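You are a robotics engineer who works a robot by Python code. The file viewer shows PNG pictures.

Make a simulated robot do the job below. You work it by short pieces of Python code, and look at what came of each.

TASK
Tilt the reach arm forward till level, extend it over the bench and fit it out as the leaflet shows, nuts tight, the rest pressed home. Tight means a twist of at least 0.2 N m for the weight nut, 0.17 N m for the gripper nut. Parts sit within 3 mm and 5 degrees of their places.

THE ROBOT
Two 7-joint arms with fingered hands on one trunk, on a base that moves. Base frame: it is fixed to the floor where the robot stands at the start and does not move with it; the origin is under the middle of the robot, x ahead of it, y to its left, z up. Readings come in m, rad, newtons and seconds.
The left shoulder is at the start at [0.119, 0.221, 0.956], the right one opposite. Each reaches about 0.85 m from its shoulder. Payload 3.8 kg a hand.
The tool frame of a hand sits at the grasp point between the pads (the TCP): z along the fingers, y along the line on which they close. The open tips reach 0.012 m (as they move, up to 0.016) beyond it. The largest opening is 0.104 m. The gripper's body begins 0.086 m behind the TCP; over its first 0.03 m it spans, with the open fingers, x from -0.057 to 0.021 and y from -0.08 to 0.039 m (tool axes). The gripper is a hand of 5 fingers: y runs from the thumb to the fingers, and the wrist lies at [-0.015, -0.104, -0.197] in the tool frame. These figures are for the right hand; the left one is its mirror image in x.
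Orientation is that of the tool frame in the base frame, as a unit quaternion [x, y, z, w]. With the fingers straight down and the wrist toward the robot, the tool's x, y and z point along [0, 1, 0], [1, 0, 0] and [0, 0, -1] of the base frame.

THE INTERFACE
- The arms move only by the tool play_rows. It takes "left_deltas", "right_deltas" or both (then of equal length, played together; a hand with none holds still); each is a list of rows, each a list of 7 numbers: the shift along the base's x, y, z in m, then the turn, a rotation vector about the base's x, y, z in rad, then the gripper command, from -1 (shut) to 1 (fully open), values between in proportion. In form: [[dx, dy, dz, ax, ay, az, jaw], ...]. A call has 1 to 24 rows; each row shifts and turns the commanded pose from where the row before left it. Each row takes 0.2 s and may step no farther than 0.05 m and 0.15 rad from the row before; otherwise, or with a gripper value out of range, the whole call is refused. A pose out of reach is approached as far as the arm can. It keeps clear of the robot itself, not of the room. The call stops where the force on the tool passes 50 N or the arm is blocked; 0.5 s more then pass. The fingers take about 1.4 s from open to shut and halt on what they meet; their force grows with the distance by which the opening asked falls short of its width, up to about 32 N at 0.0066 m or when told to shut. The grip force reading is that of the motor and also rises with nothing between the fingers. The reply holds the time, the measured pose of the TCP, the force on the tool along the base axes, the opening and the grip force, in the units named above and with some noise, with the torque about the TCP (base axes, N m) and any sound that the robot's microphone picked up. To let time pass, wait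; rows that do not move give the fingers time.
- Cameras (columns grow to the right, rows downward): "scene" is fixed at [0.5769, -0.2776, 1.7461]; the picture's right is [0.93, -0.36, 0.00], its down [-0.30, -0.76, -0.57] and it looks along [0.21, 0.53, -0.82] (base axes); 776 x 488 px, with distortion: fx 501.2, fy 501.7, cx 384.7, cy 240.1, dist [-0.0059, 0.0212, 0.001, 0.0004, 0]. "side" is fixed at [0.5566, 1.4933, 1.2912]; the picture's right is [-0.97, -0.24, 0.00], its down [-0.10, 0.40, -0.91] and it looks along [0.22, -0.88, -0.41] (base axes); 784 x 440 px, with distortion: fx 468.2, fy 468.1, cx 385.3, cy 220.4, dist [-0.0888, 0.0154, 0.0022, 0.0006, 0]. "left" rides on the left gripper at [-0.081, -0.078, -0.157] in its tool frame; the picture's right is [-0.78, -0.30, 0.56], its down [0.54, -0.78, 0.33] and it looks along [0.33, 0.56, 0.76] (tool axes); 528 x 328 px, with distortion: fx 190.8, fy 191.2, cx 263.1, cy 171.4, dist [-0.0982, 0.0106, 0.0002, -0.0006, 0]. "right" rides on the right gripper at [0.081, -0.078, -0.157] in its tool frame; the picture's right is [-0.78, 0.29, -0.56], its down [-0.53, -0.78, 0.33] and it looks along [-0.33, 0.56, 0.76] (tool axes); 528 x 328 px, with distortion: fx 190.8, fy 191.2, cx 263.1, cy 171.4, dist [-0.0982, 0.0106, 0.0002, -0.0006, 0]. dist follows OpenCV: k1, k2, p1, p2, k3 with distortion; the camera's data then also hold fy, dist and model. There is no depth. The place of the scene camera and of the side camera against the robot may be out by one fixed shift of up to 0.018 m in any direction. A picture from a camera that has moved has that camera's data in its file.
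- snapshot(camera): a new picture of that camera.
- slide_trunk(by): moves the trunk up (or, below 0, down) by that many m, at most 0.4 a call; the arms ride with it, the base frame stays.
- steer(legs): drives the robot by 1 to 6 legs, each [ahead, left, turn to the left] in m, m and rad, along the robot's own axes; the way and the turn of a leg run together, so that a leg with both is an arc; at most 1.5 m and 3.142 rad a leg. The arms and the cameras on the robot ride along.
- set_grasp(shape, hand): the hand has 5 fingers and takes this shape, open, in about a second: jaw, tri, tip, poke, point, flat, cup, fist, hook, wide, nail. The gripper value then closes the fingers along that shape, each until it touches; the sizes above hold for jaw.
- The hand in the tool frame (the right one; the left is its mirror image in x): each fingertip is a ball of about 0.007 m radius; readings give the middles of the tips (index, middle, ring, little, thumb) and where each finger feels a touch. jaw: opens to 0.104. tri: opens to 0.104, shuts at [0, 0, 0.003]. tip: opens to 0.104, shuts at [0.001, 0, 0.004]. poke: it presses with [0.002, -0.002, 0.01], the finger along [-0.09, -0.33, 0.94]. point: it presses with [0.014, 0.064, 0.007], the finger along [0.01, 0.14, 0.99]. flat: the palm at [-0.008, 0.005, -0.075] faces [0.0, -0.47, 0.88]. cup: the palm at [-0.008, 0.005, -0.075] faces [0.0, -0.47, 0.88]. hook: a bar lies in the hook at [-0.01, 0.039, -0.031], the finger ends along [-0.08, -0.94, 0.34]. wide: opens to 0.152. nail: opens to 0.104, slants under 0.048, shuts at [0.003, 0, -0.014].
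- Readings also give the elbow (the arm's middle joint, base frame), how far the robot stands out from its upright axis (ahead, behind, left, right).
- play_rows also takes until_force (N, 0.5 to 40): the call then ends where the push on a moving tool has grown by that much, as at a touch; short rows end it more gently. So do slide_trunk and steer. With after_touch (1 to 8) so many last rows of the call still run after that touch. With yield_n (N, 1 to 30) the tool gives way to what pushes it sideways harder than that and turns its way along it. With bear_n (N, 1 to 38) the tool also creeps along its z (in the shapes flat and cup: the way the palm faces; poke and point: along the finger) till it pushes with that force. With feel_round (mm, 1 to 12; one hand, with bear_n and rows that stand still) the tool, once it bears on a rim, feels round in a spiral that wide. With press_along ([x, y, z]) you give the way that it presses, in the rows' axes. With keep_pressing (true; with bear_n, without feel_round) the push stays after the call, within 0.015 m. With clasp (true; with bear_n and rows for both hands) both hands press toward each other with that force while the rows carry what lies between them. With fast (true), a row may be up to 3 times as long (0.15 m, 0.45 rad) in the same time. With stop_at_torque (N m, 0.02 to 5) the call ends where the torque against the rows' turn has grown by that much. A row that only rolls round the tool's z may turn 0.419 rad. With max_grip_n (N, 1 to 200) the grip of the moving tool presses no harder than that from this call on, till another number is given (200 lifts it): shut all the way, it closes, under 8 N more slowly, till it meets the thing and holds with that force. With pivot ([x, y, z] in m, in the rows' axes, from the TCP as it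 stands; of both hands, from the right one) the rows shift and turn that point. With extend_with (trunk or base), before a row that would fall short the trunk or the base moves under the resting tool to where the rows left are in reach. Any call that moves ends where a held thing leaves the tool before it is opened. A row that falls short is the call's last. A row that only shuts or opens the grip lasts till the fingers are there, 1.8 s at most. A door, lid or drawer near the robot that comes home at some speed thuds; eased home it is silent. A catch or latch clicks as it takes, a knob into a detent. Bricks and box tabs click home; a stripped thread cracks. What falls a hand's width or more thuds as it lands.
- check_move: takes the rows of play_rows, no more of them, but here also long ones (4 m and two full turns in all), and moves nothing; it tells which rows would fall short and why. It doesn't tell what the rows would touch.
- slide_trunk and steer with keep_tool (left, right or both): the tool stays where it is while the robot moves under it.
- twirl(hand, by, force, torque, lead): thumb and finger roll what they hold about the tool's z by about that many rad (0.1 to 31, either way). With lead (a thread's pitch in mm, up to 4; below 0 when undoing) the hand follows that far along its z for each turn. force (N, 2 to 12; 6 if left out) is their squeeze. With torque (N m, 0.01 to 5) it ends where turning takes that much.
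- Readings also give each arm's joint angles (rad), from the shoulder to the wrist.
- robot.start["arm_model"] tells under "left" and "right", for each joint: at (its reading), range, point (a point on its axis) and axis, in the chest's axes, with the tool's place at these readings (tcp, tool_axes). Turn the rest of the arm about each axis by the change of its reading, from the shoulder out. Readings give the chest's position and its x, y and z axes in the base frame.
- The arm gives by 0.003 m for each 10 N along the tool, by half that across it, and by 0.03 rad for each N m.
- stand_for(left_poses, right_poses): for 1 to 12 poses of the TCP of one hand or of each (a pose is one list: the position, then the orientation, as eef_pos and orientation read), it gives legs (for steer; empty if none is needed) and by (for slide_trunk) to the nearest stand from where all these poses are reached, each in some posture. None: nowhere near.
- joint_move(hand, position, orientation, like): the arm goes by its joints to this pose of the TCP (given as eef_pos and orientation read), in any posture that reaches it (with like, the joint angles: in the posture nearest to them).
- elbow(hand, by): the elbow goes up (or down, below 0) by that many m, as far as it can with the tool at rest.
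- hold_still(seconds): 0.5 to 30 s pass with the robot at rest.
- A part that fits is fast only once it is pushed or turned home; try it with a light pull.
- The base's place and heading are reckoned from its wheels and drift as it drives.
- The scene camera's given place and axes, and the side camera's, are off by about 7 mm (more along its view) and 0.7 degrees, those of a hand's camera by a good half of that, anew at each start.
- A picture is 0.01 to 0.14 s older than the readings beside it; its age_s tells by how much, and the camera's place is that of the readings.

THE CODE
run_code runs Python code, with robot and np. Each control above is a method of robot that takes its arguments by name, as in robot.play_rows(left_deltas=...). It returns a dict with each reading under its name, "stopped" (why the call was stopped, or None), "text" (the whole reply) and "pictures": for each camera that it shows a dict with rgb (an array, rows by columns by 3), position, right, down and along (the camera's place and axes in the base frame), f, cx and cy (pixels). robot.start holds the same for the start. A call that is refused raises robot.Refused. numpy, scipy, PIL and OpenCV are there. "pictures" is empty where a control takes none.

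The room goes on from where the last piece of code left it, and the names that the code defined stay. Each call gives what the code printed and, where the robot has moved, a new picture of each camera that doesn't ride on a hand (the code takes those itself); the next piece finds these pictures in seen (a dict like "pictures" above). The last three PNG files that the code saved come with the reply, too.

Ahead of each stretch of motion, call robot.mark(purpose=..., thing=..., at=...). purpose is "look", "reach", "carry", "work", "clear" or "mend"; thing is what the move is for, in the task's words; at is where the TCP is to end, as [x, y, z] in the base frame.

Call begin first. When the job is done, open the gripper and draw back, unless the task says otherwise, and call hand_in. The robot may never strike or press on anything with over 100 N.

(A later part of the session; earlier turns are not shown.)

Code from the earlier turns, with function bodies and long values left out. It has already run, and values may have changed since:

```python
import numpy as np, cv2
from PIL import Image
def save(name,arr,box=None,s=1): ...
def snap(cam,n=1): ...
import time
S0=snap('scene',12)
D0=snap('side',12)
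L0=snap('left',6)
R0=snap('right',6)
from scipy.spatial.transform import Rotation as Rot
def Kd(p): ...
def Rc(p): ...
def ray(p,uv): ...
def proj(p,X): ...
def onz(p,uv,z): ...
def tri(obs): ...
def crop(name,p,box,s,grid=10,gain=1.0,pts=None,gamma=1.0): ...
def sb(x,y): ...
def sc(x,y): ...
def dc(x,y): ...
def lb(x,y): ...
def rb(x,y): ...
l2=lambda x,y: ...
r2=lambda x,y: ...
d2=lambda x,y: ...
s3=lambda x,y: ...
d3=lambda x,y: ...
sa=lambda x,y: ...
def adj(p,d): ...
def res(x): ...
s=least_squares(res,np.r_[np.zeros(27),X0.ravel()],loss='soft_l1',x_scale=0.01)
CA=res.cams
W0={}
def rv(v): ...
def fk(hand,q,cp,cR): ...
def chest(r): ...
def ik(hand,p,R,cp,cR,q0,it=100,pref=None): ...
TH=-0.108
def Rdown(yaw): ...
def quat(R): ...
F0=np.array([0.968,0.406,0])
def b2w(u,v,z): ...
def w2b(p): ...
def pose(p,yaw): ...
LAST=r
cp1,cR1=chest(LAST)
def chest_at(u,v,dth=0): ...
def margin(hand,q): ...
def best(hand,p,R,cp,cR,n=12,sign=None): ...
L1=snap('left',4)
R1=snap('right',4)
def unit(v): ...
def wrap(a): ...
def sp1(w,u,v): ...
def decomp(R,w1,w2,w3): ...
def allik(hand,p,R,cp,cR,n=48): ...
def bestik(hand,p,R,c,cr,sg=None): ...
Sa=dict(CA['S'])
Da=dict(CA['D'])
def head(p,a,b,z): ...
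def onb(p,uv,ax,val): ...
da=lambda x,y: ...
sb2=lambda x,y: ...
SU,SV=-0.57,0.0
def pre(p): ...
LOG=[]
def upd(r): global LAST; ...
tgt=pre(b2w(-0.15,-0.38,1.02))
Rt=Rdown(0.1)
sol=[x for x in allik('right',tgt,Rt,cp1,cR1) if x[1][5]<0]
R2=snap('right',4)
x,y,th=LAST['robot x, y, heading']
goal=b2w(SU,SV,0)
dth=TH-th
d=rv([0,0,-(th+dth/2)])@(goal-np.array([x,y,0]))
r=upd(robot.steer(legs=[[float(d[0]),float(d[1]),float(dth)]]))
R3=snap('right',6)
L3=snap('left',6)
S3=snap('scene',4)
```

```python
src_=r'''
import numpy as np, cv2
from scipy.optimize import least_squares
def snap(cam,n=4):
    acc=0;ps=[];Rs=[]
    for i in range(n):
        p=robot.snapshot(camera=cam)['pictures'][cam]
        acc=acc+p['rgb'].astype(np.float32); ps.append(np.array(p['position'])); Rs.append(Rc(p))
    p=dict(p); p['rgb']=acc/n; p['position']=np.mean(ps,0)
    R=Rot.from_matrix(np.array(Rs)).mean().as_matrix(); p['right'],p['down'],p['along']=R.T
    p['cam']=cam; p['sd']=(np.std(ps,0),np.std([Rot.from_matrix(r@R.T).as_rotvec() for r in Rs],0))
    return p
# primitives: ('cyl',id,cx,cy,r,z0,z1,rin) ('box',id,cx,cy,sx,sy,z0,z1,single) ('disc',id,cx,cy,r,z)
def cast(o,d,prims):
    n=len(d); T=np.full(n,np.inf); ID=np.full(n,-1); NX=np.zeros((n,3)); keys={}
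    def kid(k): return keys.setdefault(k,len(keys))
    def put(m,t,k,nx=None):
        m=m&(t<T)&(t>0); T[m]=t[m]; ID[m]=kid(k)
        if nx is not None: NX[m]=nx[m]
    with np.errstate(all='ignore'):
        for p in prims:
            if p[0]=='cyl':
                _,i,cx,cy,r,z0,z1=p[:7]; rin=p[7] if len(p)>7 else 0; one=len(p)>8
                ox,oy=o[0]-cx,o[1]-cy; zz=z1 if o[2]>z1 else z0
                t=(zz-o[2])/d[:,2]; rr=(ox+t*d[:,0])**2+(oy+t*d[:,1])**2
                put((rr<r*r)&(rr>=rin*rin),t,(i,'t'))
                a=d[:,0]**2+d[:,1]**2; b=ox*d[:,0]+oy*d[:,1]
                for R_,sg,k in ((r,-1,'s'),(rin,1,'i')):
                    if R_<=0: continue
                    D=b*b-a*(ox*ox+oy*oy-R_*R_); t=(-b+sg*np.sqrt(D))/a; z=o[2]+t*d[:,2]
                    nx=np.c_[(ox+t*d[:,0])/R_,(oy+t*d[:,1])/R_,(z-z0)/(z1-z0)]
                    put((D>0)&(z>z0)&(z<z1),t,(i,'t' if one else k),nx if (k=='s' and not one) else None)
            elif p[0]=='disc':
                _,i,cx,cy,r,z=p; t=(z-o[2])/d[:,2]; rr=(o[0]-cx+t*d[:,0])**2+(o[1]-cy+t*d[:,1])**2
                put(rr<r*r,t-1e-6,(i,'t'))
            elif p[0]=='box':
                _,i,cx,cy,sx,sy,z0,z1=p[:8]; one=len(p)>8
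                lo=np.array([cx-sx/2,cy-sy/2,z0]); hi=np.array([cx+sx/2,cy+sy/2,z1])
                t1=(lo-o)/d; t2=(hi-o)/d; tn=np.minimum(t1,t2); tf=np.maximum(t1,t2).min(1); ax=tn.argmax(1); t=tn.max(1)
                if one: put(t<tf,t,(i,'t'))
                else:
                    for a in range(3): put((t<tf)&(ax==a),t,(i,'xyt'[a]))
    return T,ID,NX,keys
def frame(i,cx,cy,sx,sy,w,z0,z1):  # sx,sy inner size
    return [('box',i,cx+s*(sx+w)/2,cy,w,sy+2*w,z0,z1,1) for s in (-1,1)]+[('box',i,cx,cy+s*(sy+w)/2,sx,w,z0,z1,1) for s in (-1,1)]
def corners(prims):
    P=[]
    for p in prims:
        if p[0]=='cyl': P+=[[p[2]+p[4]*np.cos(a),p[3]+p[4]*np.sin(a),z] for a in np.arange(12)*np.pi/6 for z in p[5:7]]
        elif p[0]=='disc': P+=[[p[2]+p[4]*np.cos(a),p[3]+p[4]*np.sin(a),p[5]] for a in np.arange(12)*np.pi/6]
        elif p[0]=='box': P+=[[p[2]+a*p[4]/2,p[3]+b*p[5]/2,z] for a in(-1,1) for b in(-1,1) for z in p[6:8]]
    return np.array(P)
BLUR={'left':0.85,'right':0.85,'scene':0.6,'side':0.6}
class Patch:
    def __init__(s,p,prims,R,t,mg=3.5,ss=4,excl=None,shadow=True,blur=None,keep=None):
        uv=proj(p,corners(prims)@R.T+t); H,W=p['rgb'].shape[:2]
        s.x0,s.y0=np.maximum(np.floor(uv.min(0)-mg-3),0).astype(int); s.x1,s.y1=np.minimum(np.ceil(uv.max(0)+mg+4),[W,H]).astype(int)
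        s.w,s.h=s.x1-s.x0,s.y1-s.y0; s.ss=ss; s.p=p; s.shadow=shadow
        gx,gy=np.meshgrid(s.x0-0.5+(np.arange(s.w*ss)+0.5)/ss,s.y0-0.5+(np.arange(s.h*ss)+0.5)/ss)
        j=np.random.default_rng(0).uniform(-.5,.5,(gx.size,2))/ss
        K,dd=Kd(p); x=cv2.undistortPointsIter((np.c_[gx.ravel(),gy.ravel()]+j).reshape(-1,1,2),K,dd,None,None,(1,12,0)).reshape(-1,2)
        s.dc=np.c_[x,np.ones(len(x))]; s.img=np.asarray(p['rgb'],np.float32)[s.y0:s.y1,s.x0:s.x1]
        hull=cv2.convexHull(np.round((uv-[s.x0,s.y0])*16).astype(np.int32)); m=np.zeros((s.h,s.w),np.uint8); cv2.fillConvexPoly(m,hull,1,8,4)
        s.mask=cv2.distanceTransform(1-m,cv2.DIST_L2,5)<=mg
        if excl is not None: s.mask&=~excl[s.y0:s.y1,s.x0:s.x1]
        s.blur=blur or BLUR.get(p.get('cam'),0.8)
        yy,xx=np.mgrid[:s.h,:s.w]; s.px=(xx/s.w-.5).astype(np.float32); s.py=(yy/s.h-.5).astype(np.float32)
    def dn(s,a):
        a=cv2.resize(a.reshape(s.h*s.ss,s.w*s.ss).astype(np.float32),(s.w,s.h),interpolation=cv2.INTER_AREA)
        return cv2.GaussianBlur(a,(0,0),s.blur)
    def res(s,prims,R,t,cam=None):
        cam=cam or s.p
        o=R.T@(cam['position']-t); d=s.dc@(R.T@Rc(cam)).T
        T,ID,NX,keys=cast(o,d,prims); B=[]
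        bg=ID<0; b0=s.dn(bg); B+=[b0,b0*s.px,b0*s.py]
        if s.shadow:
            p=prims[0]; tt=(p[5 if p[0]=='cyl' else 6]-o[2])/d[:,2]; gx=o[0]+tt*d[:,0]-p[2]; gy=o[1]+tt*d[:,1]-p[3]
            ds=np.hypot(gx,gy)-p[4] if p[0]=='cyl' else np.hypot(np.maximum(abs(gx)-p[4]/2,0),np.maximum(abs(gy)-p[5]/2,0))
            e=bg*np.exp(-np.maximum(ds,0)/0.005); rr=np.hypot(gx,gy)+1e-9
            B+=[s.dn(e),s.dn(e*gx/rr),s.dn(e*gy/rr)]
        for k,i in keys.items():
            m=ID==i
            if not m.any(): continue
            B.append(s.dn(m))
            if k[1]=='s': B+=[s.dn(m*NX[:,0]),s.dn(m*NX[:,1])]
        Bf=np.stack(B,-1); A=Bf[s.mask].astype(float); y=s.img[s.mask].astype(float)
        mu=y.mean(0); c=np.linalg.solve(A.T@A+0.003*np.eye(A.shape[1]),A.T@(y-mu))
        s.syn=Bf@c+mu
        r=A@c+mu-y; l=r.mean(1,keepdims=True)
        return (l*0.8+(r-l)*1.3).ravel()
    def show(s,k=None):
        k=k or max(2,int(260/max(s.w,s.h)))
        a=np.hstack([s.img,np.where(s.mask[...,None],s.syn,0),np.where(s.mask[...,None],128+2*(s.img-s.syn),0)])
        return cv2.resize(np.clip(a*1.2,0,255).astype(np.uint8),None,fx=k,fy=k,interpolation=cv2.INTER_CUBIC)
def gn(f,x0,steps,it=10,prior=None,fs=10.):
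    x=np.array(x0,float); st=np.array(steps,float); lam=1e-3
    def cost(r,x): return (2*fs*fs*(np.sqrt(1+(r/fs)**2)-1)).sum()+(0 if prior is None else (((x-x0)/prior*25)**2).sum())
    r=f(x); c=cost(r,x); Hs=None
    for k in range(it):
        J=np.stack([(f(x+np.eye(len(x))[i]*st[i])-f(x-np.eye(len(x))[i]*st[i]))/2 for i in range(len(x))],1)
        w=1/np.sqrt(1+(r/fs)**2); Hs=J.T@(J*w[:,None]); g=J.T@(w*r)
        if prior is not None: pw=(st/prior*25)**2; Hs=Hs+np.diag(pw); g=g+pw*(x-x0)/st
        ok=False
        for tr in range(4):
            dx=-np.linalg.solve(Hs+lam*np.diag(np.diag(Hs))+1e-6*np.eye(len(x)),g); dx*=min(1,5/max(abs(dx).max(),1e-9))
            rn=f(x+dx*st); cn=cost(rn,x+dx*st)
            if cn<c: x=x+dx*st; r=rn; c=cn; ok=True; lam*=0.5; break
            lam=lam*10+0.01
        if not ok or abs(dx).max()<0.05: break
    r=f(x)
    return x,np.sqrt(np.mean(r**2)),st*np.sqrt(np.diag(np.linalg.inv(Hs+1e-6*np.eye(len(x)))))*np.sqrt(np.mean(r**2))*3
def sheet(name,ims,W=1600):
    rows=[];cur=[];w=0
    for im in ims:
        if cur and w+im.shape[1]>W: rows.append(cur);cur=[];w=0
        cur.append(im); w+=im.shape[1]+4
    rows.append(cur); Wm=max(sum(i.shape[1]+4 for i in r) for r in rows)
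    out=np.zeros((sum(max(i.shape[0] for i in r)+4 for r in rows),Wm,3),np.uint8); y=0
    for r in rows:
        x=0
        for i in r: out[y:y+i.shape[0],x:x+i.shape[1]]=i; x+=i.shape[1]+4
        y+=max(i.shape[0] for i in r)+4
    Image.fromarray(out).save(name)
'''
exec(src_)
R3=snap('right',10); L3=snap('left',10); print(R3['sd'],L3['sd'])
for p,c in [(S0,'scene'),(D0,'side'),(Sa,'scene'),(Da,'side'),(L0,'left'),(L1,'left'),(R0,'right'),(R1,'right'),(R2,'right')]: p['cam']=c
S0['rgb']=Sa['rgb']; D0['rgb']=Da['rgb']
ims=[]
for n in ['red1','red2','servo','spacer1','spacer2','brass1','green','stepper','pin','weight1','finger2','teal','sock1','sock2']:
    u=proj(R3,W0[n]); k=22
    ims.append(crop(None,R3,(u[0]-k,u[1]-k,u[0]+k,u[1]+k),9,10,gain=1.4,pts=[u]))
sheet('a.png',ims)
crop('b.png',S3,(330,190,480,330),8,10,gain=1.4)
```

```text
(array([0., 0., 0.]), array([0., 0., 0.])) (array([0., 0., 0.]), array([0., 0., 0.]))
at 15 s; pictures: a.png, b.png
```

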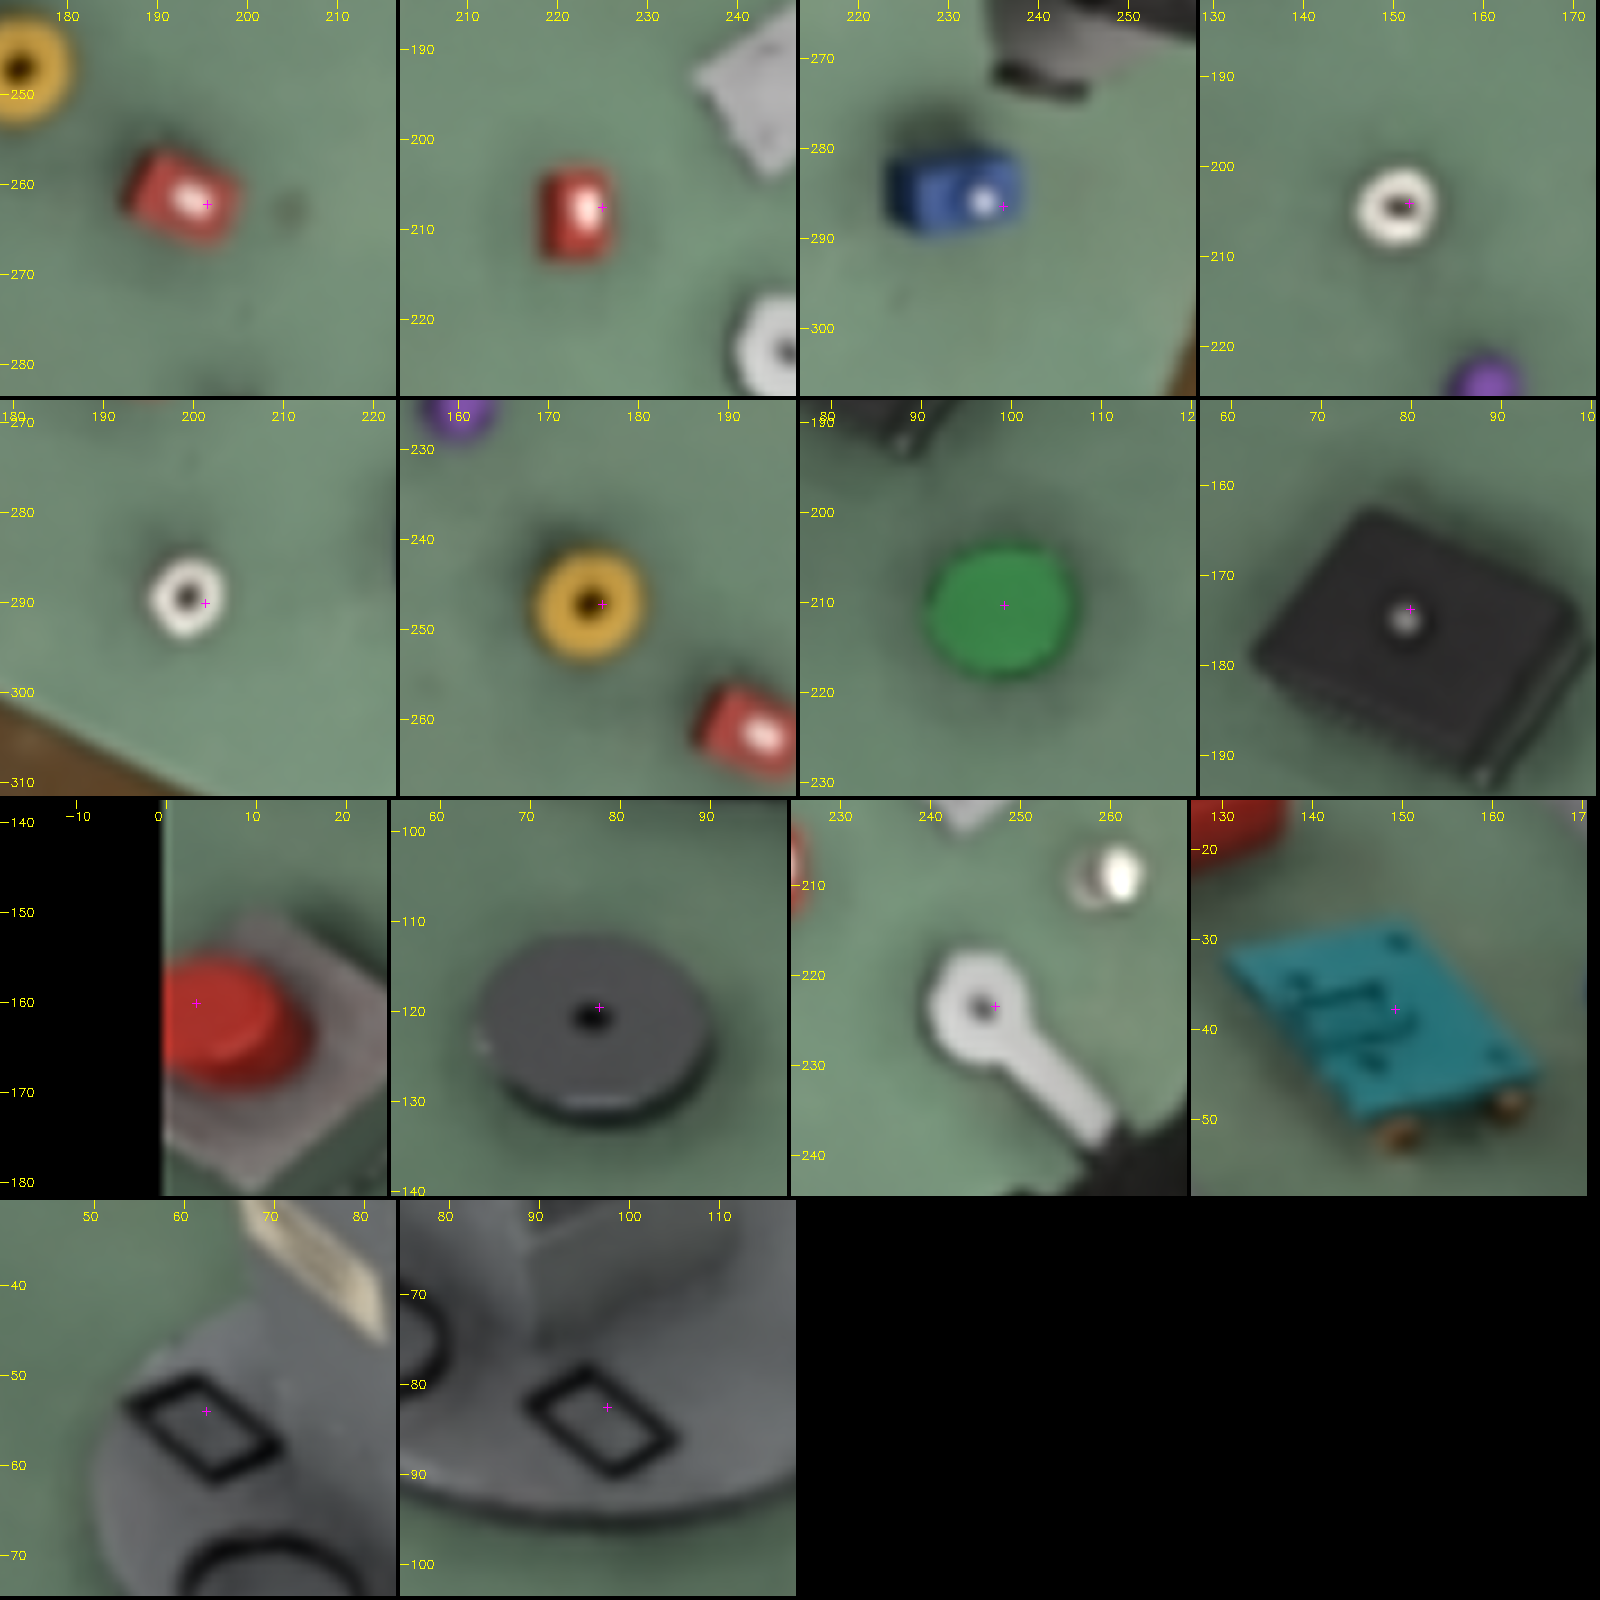

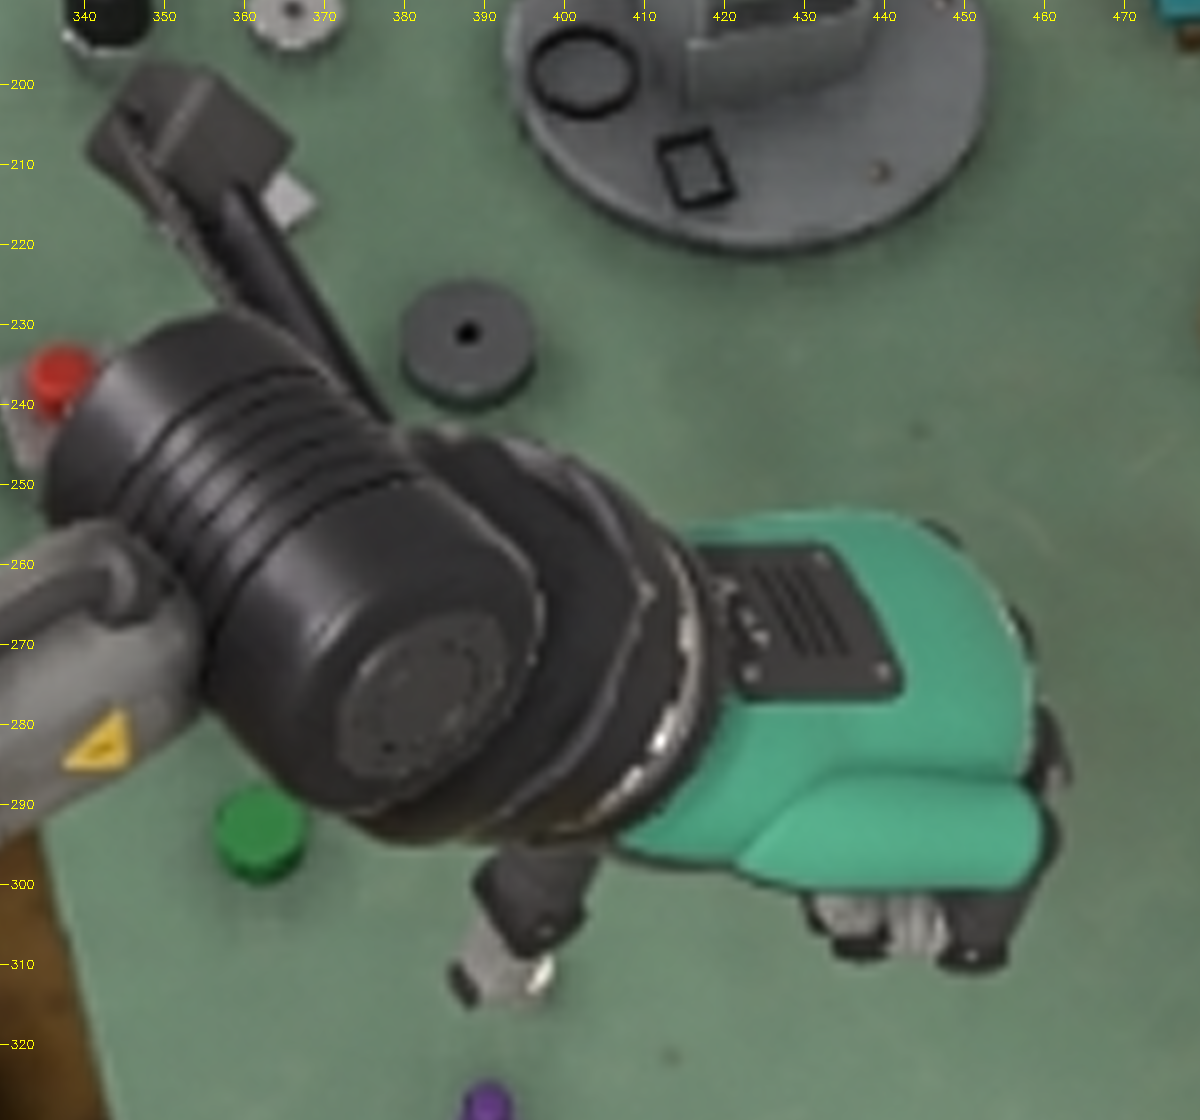

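```python
src2=r'''
# object models: local origin = centre of the main top face
MOD={
'weight':(lambda d:[('cyl',0,0,0,d[0],-d[1],0),('disc',1,0,0,d[2],0)],[0.017,0.012,0.003]),
'green':(lambda d:[('cyl',0,0,0,d[0],-d[1],0)],[0.011,0.012]),
'spacer':(lambda d:[('cyl',0,0,0,d[0],-d[1],0),('disc',1,0,0,d[2],0)],[0.007,0.011,0.0025]),
'brass':(lambda d:[('cyl',0,0,0,d[0],-d[1],0),('disc',1,0,0,d[2],0)],[0.009,0.012,0.0025]),
'orange':(lambda d:[('cyl',0,0,0,d[0],-d[1],0),('disc',1,0,0,d[2],0)],[0.013,0.013,0.003]),
'greynut':(lambda d:[('cyl',0,0,0,d[0],-0.005,0),('cyl',2,0,0,0.005,-d[1],-0.005),('disc',1,0,0,d[2],0)],[0.008,0.014,0.0025]),
'red':(lambda d:[('box',0,0,0,d[0],d[1],-d[2],0),('box',1,d[6],0,d[3],d[4],0,d[5])],[0.020,0.012,0.014,0.007,0.004,0.003,0.0]),
'sock':(lambda d:frame(0,0,0,d[0],d[1],d[2],-d[3],0),[0.021,0.013,0.002,0.004]),
'ring':(lambda d:[('cyl',0,0,0,d[0]+d[1],-d[2],0,d[0],1)],[0.0145,0.002,0.004]),
'stepper':(lambda d:[('box',0,0,0,d[0],d[1],-d[2],0),('cyl',1,0,0,0.0025,0,d[3],0,1)],[0.038,0.032,0.025,0.008]),
'servo':(lambda d:[('box',0,0,0,d[0],d[1],-d[2],0),('cyl',1,d[3],0,0.0055,0,0.003),('cyl',2,d[3],0,0.0024,0.003,0.003+d[4],0,1)],[0.023,0.012,0.022,0.0,0.003]),
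'motor':(lambda d:[('cyl',0,0,0,d[0],-d[1],-d[2]),('cyl',1,0,0,d[3],-d[2],0),('cyl',2,0,0,0.004,0,0.002,0,1)],[0.013,0.044,0.028,0.0125]),
'cap':(lambda d:[('cyl',0,0,0,d[0],-0.005,0),('cyl',2,0,0,0.006,-d[1],-0.005)],[0.01,0.018]),
'button':(lambda d:[('cyl',0,0,0,d[0]+0.0012,-d[1],-d[1]+0.003),('cyl',2,0,0,d[0],-d[1]+0.003,0)],[0.005,0.017]),
'gplate':(lambda d:[('box',0,0,0,d[0],d[1],-d[2],0)],[0.036,0.034,0.004]),
}
DIM={k:np.array(v[1]) for k,v in MOD.items()}
def prims(kind,d=None): return MOD[kind][0](DIM[kind] if d is None else d)
def Rz(a): return rv([0,0,a])
HE={'left':np.zeros(6),'right':np.zeros(6)}
def cal(p):
    c=p['cam']
    if c in HE:
        R=Rc(p); d=HE[c]; q=adj(p,np.r_[R@d[:3],R@d[3:]])
        if p.get('old'): q=adj(q,np.r_[Rz(ODO[2])@(q['position']-F0)+F0-q['position']+[ODO[0],ODO[1],0],0,0,ODO[2]])
        if 'dp' in p: q=adj(q,p['dp'])
        return q
    return adj(p,FX[c])
def measure(p,name,q=None,excl=None,search=0,t=None,ret=False):
    o=OBJ[name]; q=q or cal(p); R=Rz(o['yaw']); pr=prims(o['kind']); t=o['p'] if t is None else t
    v=t-q['position']; dist=np.linalg.norm(v); v=v/dist; e1=unit(np.cross(v,q['down'])); e2=np.cross(v,e1); px=dist/q['f']
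    sh=o['kind'] not in('sock','ring')
    if search:
        pa=Patch(q,pr,R,t,mg=3+search,ss=2,excl=excl,shadow=False)
        g=np.arange(-search,search+.1,1.0); c=[(np.sum(pa.res(pr,R,t+px*(a*e1+b*e2))**2),a,b) for a in g for b in g]; _,a,b=min(c); t=t+px*(a*e1+b*e2)
    pa=Patch(q,pr,R,t,mg=2.5,excl=excl,shadow=sh)
    x,rms,sd=gn(lambda x:pa.res(pr,R,t+px*(x[0]*e1+x[1]*e2)),[0,0],[.25,.25],8)
    t=t+px*(x[0]*e1+x[1]*e2)
    return proj(q,t),rms,sd,pa,t
'''
exec(src2)
ODO=np.zeros(3)
FX={'scene':np.r_[s.x[:3]+s.x[24:27],s.x[3:6]],'side':np.r_[s.x[6:9]+s.x[24:27],s.x[9:12]]}
HE['left']=np.r_[Rc(L0).T@s.x[12:15],Rc(L0).T@s.x[15:18]]; HE['right']=np.r_[Rc(R0).T@s.x[18:21],Rc(R0).T@s.x[21:24]]
for p in (L0,L1,R0,R1,R2): p['old']=True
VIEW=dict(S0=S0,D0=D0,L0=L0,L1=L1,R0=R0,R1=R1,R2=R2,R3=R3,L3=L3)
def ob(kind,p,yaw=0,dz=0): return dict(kind=kind,p=np.array(p)+[0,0,dz],yaw=TH+np.radians(yaw))
OBJ=dict(weight1=ob('weight',W0['weight1']),weight2=ob('weight',W0['weight2']),green=ob('green',W0['green']),spacer1=ob('spacer',W0['spacer1']),spacer2=ob('spacer',W0['spacer2']),
 brass1=ob('brass',W0['brass1']),brass2=ob('brass',W0['brass2']),orange=ob('orange',W0['orange']),greynut=ob('greynut',W0['greynut']),red1=ob('red',W0['red1'],94,-0.003),red2=ob('red',W0['red2'],45,-0.003),
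 sock1=ob('sock',W0['sock1'],90),sock2=ob('sock',W0['sock2'],90),ring=ob('ring',W0['ring']),motor=ob('motor',W0['motor'],0,-0.002),bluecap=ob('cap',W0['bluecap']),redcap=ob('cap',[0.984,-0.0972,0.7934]),
 greynut2=ob('greynut',tri([(CA['S'],sb(518,405)),(CA['D'],dc(582,792))])[0]),
 purple=ob('button',tri([(CA['S'],sc(305,440)),(CA['D'],d2(194,154)),(CA['R'],r2(828,594))])[0]),
 pink=ob('button',tri([(CA['S'],sb(247,496)),(CA['D'],dc(844,808))])[0]),
 yellow=ob('button',tri([(CA['S'],sb(210,381)),(CA['D'],dc(780,878))])[0]),
 white=ob('button',tri([(CA['S'],sc(805,734)),(CA['L'],l2(992,136)),(CA['R'],r2(1187,633))])[0]))
def handmask(p,dil=3):
    m=np.zeros(p['rgb'].shape[:2],np.uint8)
    if p['cam'] not in HE: return m>0
    poly=np.array([(268,160),(290,140),(325,133),(375,160),(420,205),(528,220),(528,328),(365,328),(362,290),(300,262),(245,278),(230,270),(235,250),(272,225),(278,195)])
    if p['cam']=='left': poly=np.c_[527-poly[:,0],poly[:,1]]
    cv2.fillPoly(m,[poly.astype(np.int32)],1); return m>0
def visible(p,name,b=9):
    q=cal(p); t=OBJ[name]['p']
    if (t-q['position'])@q['along']<0.05: return False
    c=(t-q['position'])@Rc(q)
    if np.hypot(c[0],c[1])/c[2]>2.0: return False
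    u=proj(q,t); H_,W_=p['rgb'].shape[:2]
    if not(b<u[0]<W_-b and b<u[1]<H_-b): return False
    m=p.get('mask'); m=handmask(p) if m is None else m
    return not m[max(0,int(u[1])-6):int(u[1])+7,max(0,int(u[0])-6):int(u[0])+7].any()
MEAS={}
def meas_view(vn,names=None,search=3,ims=None):
    p=VIEW[vn]
    for n in names or OBJ:
        if OBJ[n].get('gone') or not visible(p,n): continue
        m=p.get('mask'); m=handmask(p) if m is None else m
        uv,rms,sd,pa,t=measure(p,n,search=search,excl=m); MEAS[vn,n]=(uv,rms,sd)
        if ims is not None:
            im=pa.show(max(2,int(70/max(pa.w,pa.h)))); cv2.putText(im,vn+' '+n,(0,9),0,0.35,(255,255,0),1); ims.append(im)
t=time.time(); ims=[]
for vn in VIEW: meas_view(vn,ims=ims)
print(time.time()-t,len(MEAS))
sheet('a.png',ims)
print(R3['position'],LAST['right_eef_pos'],np.array(LAST['right_eef_pos'])+Rot.from_quat(LAST['right_orientation']).apply([0.081,-0.078,-0.157]))
```

```text
10.305165529251099 145
[0.7084 0.1298 1.1763] [0.786, 0.05, 1.0193] [0.7078 0.1308 1.1763]
at 15 s; pictures: a.png
```

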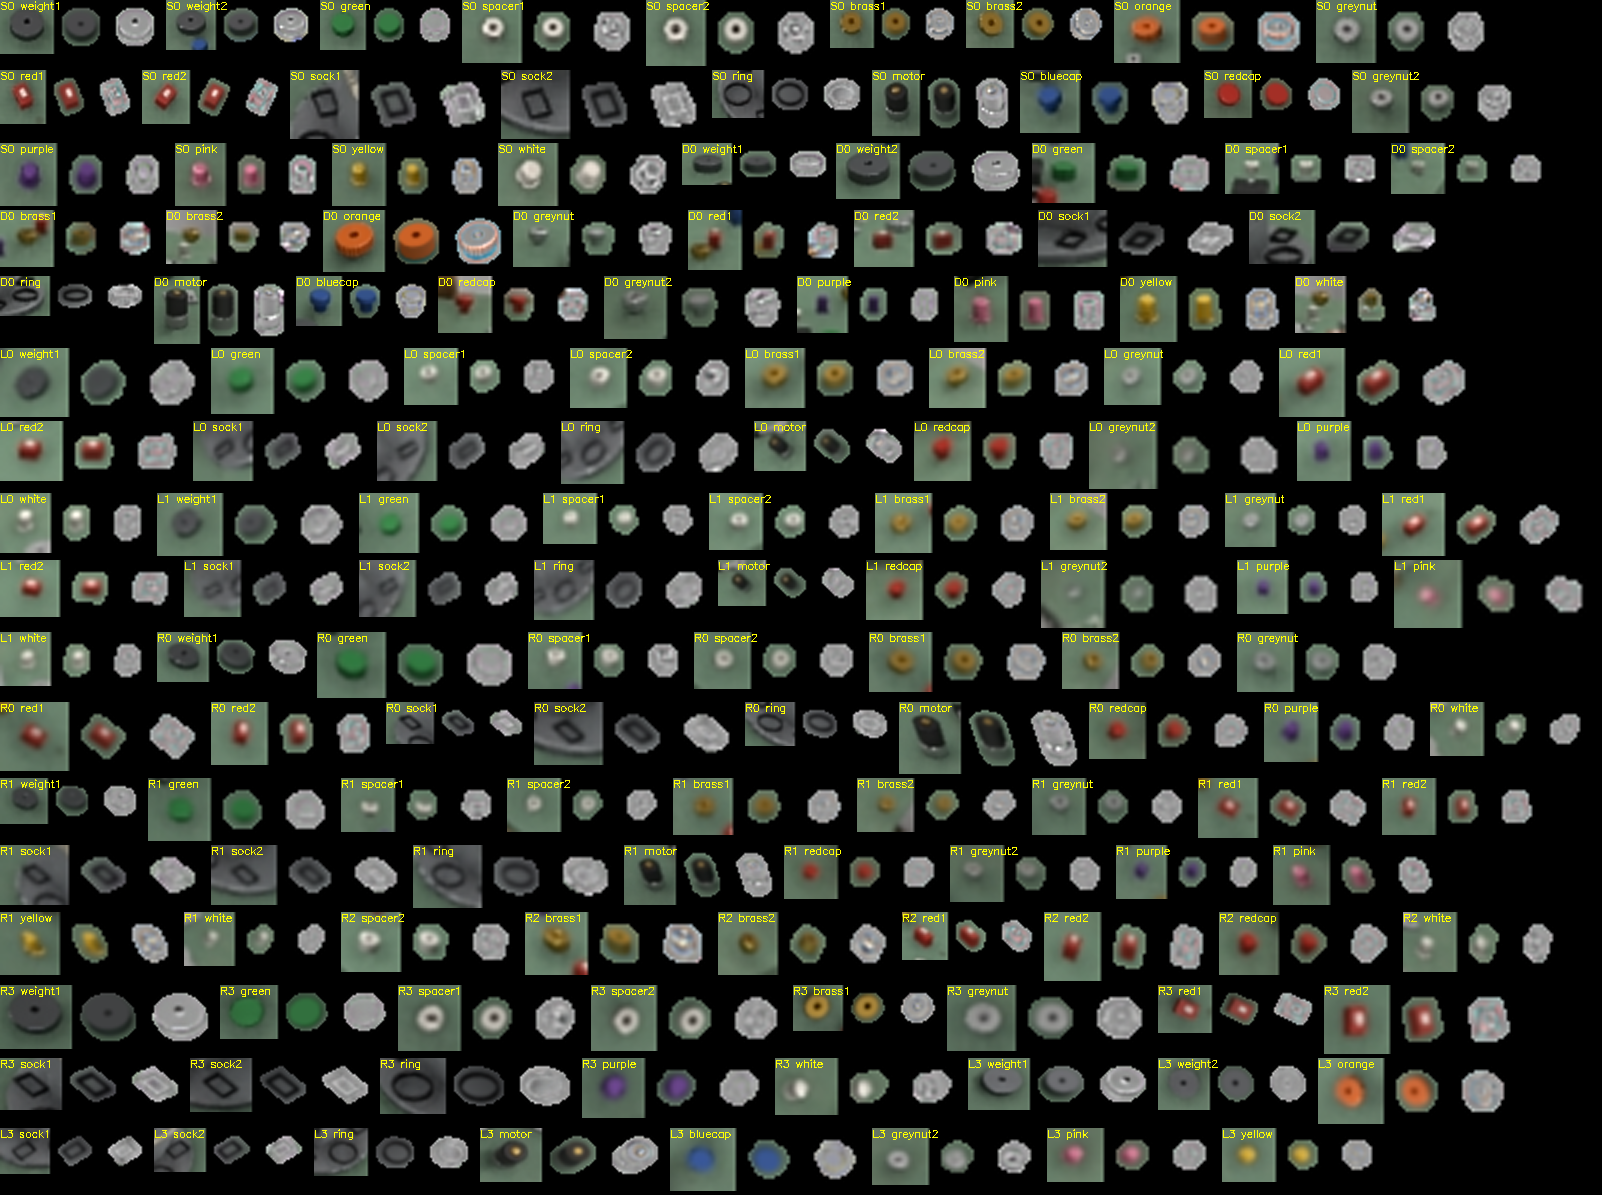

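```python
src3=r'''
from scipy.sparse import lil_matrix
HE0={'left':np.zeros(6),'right':np.zeros(6)}
EXTRA=[]
def ba(verbose=True,sp=0.0003,sr=0.001):
    global ODO
    vs=[v for v in VIEW if any(k[0]==v for k in MEAS)]; ns=[n for n in OBJ if sum(k[1]==n for k in MEAS)>=2]; hv=[v for v in vs if VIEW[v]['cam'] in HE]
    x0=np.r_[HE['left'],HE['right'],FX['scene'],FX['side'],ODO,np.ravel([VIEW[v].get('dp',np.zeros(6)) for v in hv]),np.ravel([OBJ[n]['p'] for n in ns])]
    nv=27+6*len(hv); per={v:[(ns.index(k[1]),MEAS[k][0]) for k in MEAS if k[0]==v and k[1] in ns] for v in vs}
    idx={v:np.array([a for a,b in per[v]],int) for v in vs}; uv={v:np.array([b for a,b in per[v]]).reshape(-1,2) for v in vs}
    vs=[v for v in vs if len(idx[v])]
    def setx(x):
        global ODO
        HE['left'],HE['right'],FX['scene'],FX['side']=x[:24].reshape(4,6).copy(); ODO=x[24:27].copy()
        for i,v in enumerate(hv): VIEW[v]['dp']=x[27+6*i:33+6*i].copy()
    def f(x):
        setx(x); X=x[nv:].reshape(-1,3); r=[((proj(cal(VIEW[v]),X[idx[v]])-uv[v])/0.15).ravel() for v in vs]
        r+=[x[:12]/np.tile([.003]*3+[.005]*3,2),x[12:24]/np.tile([.015]*3+[.015]*3,2),x[24:27]/0.02,x[27:nv]/np.tile([sp]*3+[sr]*3,len(hv))]
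        r+=[np.array([(X[ns.index(n)][2]-z)/sg]) for n,z,sg in EXTRA]
        return np.concatenate(r)
    m=len(f(x0)); S=lil_matrix((m,len(x0)),dtype=int); k=0
    for v in vs:
        c=VIEW[v]['cam']; b=6*['left','right','scene','side'].index(c); n=2*len(idx[v]); S[k:k+n,b:b+6]=1
        if VIEW[v].get('old'): S[k:k+n,24:27]=1
        if v in hv: S[k:k+n,27+6*hv.index(v):33+6*hv.index(v)]=1
        for j,i in enumerate(idx[v]): S[k+2*j:k+2*j+2,nv+3*i:nv+3*i+3]=1
        k+=n
    for i in range(nv): S[k+i,i]=1
    for j,(n,z,sg) in enumerate(EXTRA): S[k+nv+j,nv+3*ns.index(n)+2]=1
    from scipy.optimize._numdiff import approx_derivative,group_columns
    S=S.tocsr(); G=group_columns(S); x=x0.copy()
    for it in range(12):
        r=f(x); J=approx_derivative(f,x,method='2-point',abs_step=1e-6,sparsity=(S,G),f0=r).toarray()
        w=np.ones(len(r)); w[:k]=1/(1+(r[:k]/(2.0 if it>2 else 8))**2)
        H=J.T@(J*w[:,None]); dx=-np.linalg.solve(H,J.T@(w*r)); x=x+dx
        if abs(dx).max()<2e-5 and it>3: break
    r=f(x); C=np.sqrt(np.diag(np.linalg.inv(H)))
    for i,n in enumerate(ns): OBJ[n]['p']=x[nv+3*i:nv+3*i+3].copy(); OBJ[n]['sd']=C[nv+3*i:nv+3*i+3]
    if verbose:
        print('HE L',HE['left']*1e3,C[:6]*1e3); print('HE R',HE['right']*1e3,C[6:12]*1e3); print('ODO',ODO)
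        k=0
        for v in vs:
            n=2*len(idx[v]); e=r[k:k+n].reshape(-1,2)*.15; k+=n
            if verbose>1 or v in vs[-4:]: print(v,len(e),'med',np.round(np.median(np.hypot(*e.T)),2),'dp',np.round(VIEW[v].get('dp',np.zeros(1))*1e3,1),[(ns[i],np.round(np.hypot(*ee),1).item()) for i,ee in zip(idx[v],e) if np.hypot(*ee)>.5])
def fitdims(kind,pairs,free,yaw=False,it=8,prior=0.004):
    P=[]
    for vn,n in pairs:
        p=VIEW[vn]; q=cal(p); o=OBJ[n]; v=ray(q,MEAS[vn,n][0]); dist=np.linalg.norm(o['p']-q['position']); t=q['position']+v*dist
        e1=unit(np.cross(v,q['down'])); e2=np.cross(v,e1); m=p.get('mask'); m=handmask(p) if m is None else m
        P.append((Patch(q,prims(kind),Rz(o['yaw']),t,mg=2.5,excl=m,shadow=kind not in('sock','ring')),t,e1*dist/q['f'],e2*dist/q['f'],n))
    nn=sorted({n for v,n in pairs}); nf=len(free); ny=len(nn) if yaw else 0; cache={}
    def f(x):
        d=DIM[kind].copy(); d[free]=x[:nf]; pr=prims(kind,d); r=[]
        for i,(pa,t,e1,e2,n) in enumerate(P):
            y=x[nf+nn.index(n)] if yaw else OBJ[n]['yaw']; a,b=x[nf+ny+2*i:nf+ny+2*i+2]; key=(i,y,a,b,tuple(d))
            if key not in cache: cache[key]=pa.res(pr,Rz(y),t+a*e1+b*e2)
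            r.append(cache[key])
        return np.concatenate(r)
    x0=np.r_[DIM[kind][free],[OBJ[n]['yaw'] for n in nn][:ny],np.zeros(2*len(P))]
    x,rms,sd=gn(f,x0,[0.0003]*nf+[0.03]*ny+[.25]*(2*len(P)),it,prior=np.array([prior]*nf+[1]*ny+[5]*(2*len(P))))
    DIM[kind][free]=x[:nf]
    for n,y in zip(nn,x[nf:nf+ny]): OBJ[n]['yaw']=y
    print(kind,np.round(DIM[kind]*1e3,1),'sd',np.round(sd[:nf]*1e3,1),'yaw',{n:(np.round(np.degrees(y-TH),1).item(),np.round(np.degrees(e),1).item()) for n,y,e in zip(nn,x[nf:nf+ny],sd[nf:])},'rms',round(rms,1))
'''
exec(src3)
for k in [('D0','white'),('D0','red1'),('D0','brass1'),('D0','spacer1'),('D0','brass2')]: MEAS.pop(k,None)
ba(2)
for vn,n in [('R3','red1'),('R3','sock2'),('R3','weight1'),('L3','ring'),('L3','orange'),('S0','sock2'),('S0','red1'),('D0','weight2')]:
    c=VIEW[vn]['cam']; b0=BLUR[c]; o=[]
    for b in (0.4,0.55,0.7,0.85,1.0,1.15):
        BLUR[c]=b; o.append(round(measure(VIEW[vn],n)[1],2))
    BLUR[c]=b0; print(vn,n,np.array(o))
```

```text
HE L [ 1.848   0.0937  3.3885 -8.2679  8.5388 -5.67  ] [2.219  2.178  2.1499 2.5936 1.6648 1.8446]
HE R [ 1.5958 -1.0077 -4.449  -9.585  -6.6165 -0.9344] [2.1409 2.1499 2.144  1.5366 2.5832 1.7014]
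ODO [ 0.0004  0.0042 -0.0008]
S0 22 med 0.12 dp [0.] [('weight1', 1.6), ('greynut2', 0.8)]
D0 17 med 0.12 dp [0.] [('greynut', 0.8), ('greynut2', 1.0)]
L0 17 med 0.15 dp [ 0.1 -0.1  0.1 -0.9 -1.5  1.1] [('weight1', 0.9), ('brass2', 0.6), ('motor', 0.6)]
L1 18 med 0.15 dp [-0.1  0.  -0.2  0.7  1.4 -0.7] [('greynut2', 1.2), ('pink', 0.9)]
R0 16 med 0.09 dp [-0.  -0.  -0.  -0.7  0.  -0.1] [('weight1', 0.7)]
R1 19 med 0.11 dp [-0.   0.   0.1  0.3 -0.5  0.3] [('weight1', 0.5), ('spacer1', 1.5)]
R2 7 med 0.16 dp [-0.1  0.  -0.1  0.3  1.1 -0.2] [('brass1', 0.6), ('white', 1.9)]
R3 13 med 0.07 dp [ 0.1 -0.   0.  -0.  -0.1 -0.1] [('weight1', 2.5), ('white', 3.4)]
L3 11 med 0.14 dp [-0.1  0.   0.1  0.   0.4 -0.2] [('bluecap', 0.7), ('greynut2', 1.1)]
R3 red1 [5.31 4.24 3.62 3.4  3.29 3.41]
R3 sock2 [4.03 3.21 2.95 3.09 3.47 3.97]
R3 weight1 [3.47 3.13 3.   2.99 3.04 3.15]
L3 ring [4.57 3.61 3.15 3.15 3.44 3.83]
L3 orange [4.71 3.87 3.41 3.17 3.21 3.25]
S0 sock2 [5.37 5.08 5.45 6.03 6.64 7.21]
S0 red1 [6.09 5.33 5.18 5.31 5.6  6.05]
D0 weight2 [4.6  4.53 4.53 4.66 4.77 4.9 ]
at 15 s; pictures: none, as the robot has not moved
```

```python
BLUR.update(left=0.85,right=0.85,scene=0.62,side=0.62)
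t=time.time()
DIM['weight'][:]=[0.018,0.010,0.003]
for vn in VIEW: meas_view(vn,['weight1','weight2'],search=3)
def pairs(ns,vs): return [(v,n) for v in vs for n in ns if (v,n) in MEAS]
G=['S0','D0','R3','L3']
fitdims('weight',pairs(['weight1','weight2'],G),[0,1,2])
fitdims('green',pairs(['green'],G+['R0','L0']),[0,1])
fitdims('spacer',pairs(['spacer1','spacer2'],G+['R2']),[0,1,2])
fitdims('brass',pairs(['brass1','brass2'],['S0','R3','R2','L0']),[0,1,2])
fitdims('orange',pairs(['orange'],G),[0,1,2])
fitdims('greynut',pairs(['greynut','greynut2'],G),[0,1,2])
fitdims('red',pairs(['red1','red2'],['S0','R3','R2','L0']),[0,1,2,3,4,5,6],True)
fitdims('sock',pairs(['sock1','sock2'],G),[0,1,2,3],True)
fitdims('ring',pairs(['ring'],G),[0,1,2])
fitdims('motor',pairs(['motor'],G+['R0']),[0,1,2,3])
fitdims('cap',pairs(['bluecap','redcap'],G),[0,1])
fitdims('button',pairs(['pink','yellow','purple'],G),[0,1])
print(time.time()-t)
for vn in VIEW: meas_view(vn,search=1)
for k in [('D0','white'),('D0','red1'),('D0','brass1'),('D0','spacer1'),('D0','brass2')]: MEAS.pop(k,None)
ba(2)
for n,o in OBJ.items(): print(n,w2b(o['p']),np.round(o['sd']*1e3,1))
```

```text
weight [20.3 10.6  3. ] sd [0.1 0.2 0.2] yaw {} rms 3.1
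green [11.5 12. ] sd [0.1 0.2] yaw {} rms 2.2
spacer [ 6.9 10.2  2.9] sd [0.1 0.6 0.1] yaw {} rms 3.9
brass [10.2  8.2  2.8] sd [0.1 0.4 0.2] yaw {} rms 4.0
orange [13.9  8.2  3.5] sd [0.1 0.2 0.2] yaw {} rms 4.5
greynut [ 7.9 13.8  2.8] sd [0.2 0.5 0.2] yaw {} rms 4.1
red [19.6 12.2 13.   8.   4.3  3.1  0. ] sd [0.1 0.1 0.3 0.2 0.2 0.2 0.1] yaw {'red1': (97.6, 0.7), 'red2': (36.0, 0.6)} rms 3.7
sock [22.3 14.3  1.2  3.9] sd [0.2 0.2 0.1 0.2] yaw {'sock1': (90.1, 0.7), 'sock2': (89.5, 0.7)} rms 5.3
ring [14.5  2.1  3.8] sd [0.1 0.2 0.2] yaw {} rms 4.9
motor [13.3 44.9 27.5 12.8] sd [0.1 0.6 0.1 0.1] yaw {} rms 5.3
cap [10.1 18. ] sd [0.1 0.4] yaw {} rms 5.5
button [ 5.7 15.8] sd [0.1 0.2] yaw {} rms 3.5
8.41576337814331
HE L [ 2.2352 -0.1183  2.7919 -9.0144  6.1357 -4.8227] [2.2179 2.171  2.1484 2.5426 1.6816 1.8258]
HE R [ 0.9877 -1.3372 -4.3251 -8.7439 -6.6919 -0.7779] [2.1328 2.15   2.1414 1.5063 2.5606 1.6828]
ODO [-0.      0.0041  0.0006]
S0 22 med 0.08 dp [0.] []
D0 17 med 0.09 dp [0.] []
L0 17 med 0.12 dp [ 0.2 -0.   0.1 -0.7 -1.4  1.2] [('greynut2', 1.3)]
L1 18 med 0.11 dp [-0.1  0.  -0.1  0.1  1.5 -0.2] [('greynut2', 1.2)]
R0 16 med 0.08 dp [ 0.1  0.1 -0.2 -0.3  0.3 -0.4] []
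R1 19 med 0.09 dp [-0.1 -0.1  0.2  0.7 -0.4  0. ] []
R2 7 med 0.12 dp [-0.1 -0.  -0.  -0.1  0.6 -0.1] [('brass2', 1.0)]
R3 13 med 0.05 dp [ 0.  -0.   0.1 -0.3 -0.1  0.5] []
L3 11 med 0.14 dp [-0.   0.   0.   0.4  0.3 -0.7] []
weight1 [-0.1141 -0.0797  0.7877] [2.2 2.3 2.4]
weight2 [-0.2165  0.3581  0.7885] [2.5 2.5 2.5]
green [-0.2121 -0.2192  0.7879] [2.2 2.3 2.4]
spacer1 [-0.1562 -0.2771  0.7858] [2.2 2.3 2.5]
spacer2 [-0.237  -0.4396  0.7858] [2.2 2.4 2.5]
brass1 [-0.1962 -0.3578  0.7886] [2.2 2.3 2.5]
brass2 [-0.0148 -0.544   0.7886] [2.3 2.5 2.7]
orange [-0.1923  0.5681  0.7907] [2.7 2.7 2.6]
greynut [-0.122  -0.2078  0.7892] [2.2 2.3 2.5]
red1 [-0.2011 -0.4015  0.7902] [2.2 2.4 2.5]
red2 [-0.0811 -0.3974  0.7896] [2.2 2.4 2.5]
sock1 [-0.0328  0.0457  0.7934] [2.2 2.4 2.4]
sock2 [-0.0331 -0.042   0.7929] [2.2 2.3 2.4]
ring [-0.0535  0.0019  0.7934] [2.2 2.4 2.4]
motor [-0.1874  0.059   0.8192] [2.2 2.3 2.4]
bluecap [-0.2149  0.301   0.7946] [2.4 2.5 2.5]
redcap [ 0.0625 -0.4942  0.7936] [2.3 2.4 2.7]
greynut2 [0.0069 0.1906 0.7905] [2.3 2.5 2.5]
purple [-0.1769 -0.3137  0.7919] [2.2 2.3 2.5]
pink [-0.1482  0.1625  0.7925] [2.3 2.4 2.4]
yellow [-0.1473  0.2483  0.793 ] [2.4 2.4 2.4]
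white [-0.0272 -0.4807  0.7908] [2.3 2.4 2.6]
at 15 s; pictures: none, as the robot has not moved
```

```python
def wire(name,p,segs,box,s,gain=1.4,col=(255,0,255)):
    q=cal(p); im=crop(None,p,box,s,10,gain=gain); x0,y0=int(box[0]),int(box[1])
    for L in segs:
        uv=(proj(q,np.array(L))-[x0,y0]+0.5)*s
        cv2.polylines(im,[np.round(uv*16).astype(np.int32)],False,col,1,cv2.LINE_AA,4)
    if name: Image.fromarray(im).save(name)
    return im
def wbox(u0,u1,v0,v1,z0,z1,T=None):
    T=T or (lambda p:b2w(*p)); c=[(u0,v0),(u1,v0),(u1,v1),(u0,v1),(u0,v0)]
    return [[T((a,b,z)) for a,b in c] for z in (z0,z1)]+[[T((a,b,z0)),T((a,b,z1))] for a,b in c[:4]]
def wcirc(c,r,R=np.eye(3)): return [[np.array(c)+R@[r*np.cos(a),r*np.sin(a),0] for a in np.linspace(0,2*np.pi,33)]]
def tri2(obs): 
    X,e=tri([(cal(p),u) for p,u in obs]); return w2b(X),np.round(np.abs(e).max(),1)
l3=lambda x,y:(x/3-0.5,y/3-0.5)
uc,vc=-0.0045,0.0019
segs=wbox(uc-0.028,uc+0.028,vc-0.02,vc+0.02,0.789,0.93)+wcirc(b2w(uc,vc,0.789),0.07)+[[b2w(uc,0.02,0.855),b2w(uc,0.06,0.855)]]
ims=[wire(None,R3,segs,(45,0,140,100),8),wire(None,L3,segs,(420,80,495,160),10),wire(None,S0,segs,(388,140,460,225),9),wire(None,D0,segs,(300,150,365,228),10)]
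sheet('a.png',ims)
```

```text
at 15 s; pictures: a.png
```

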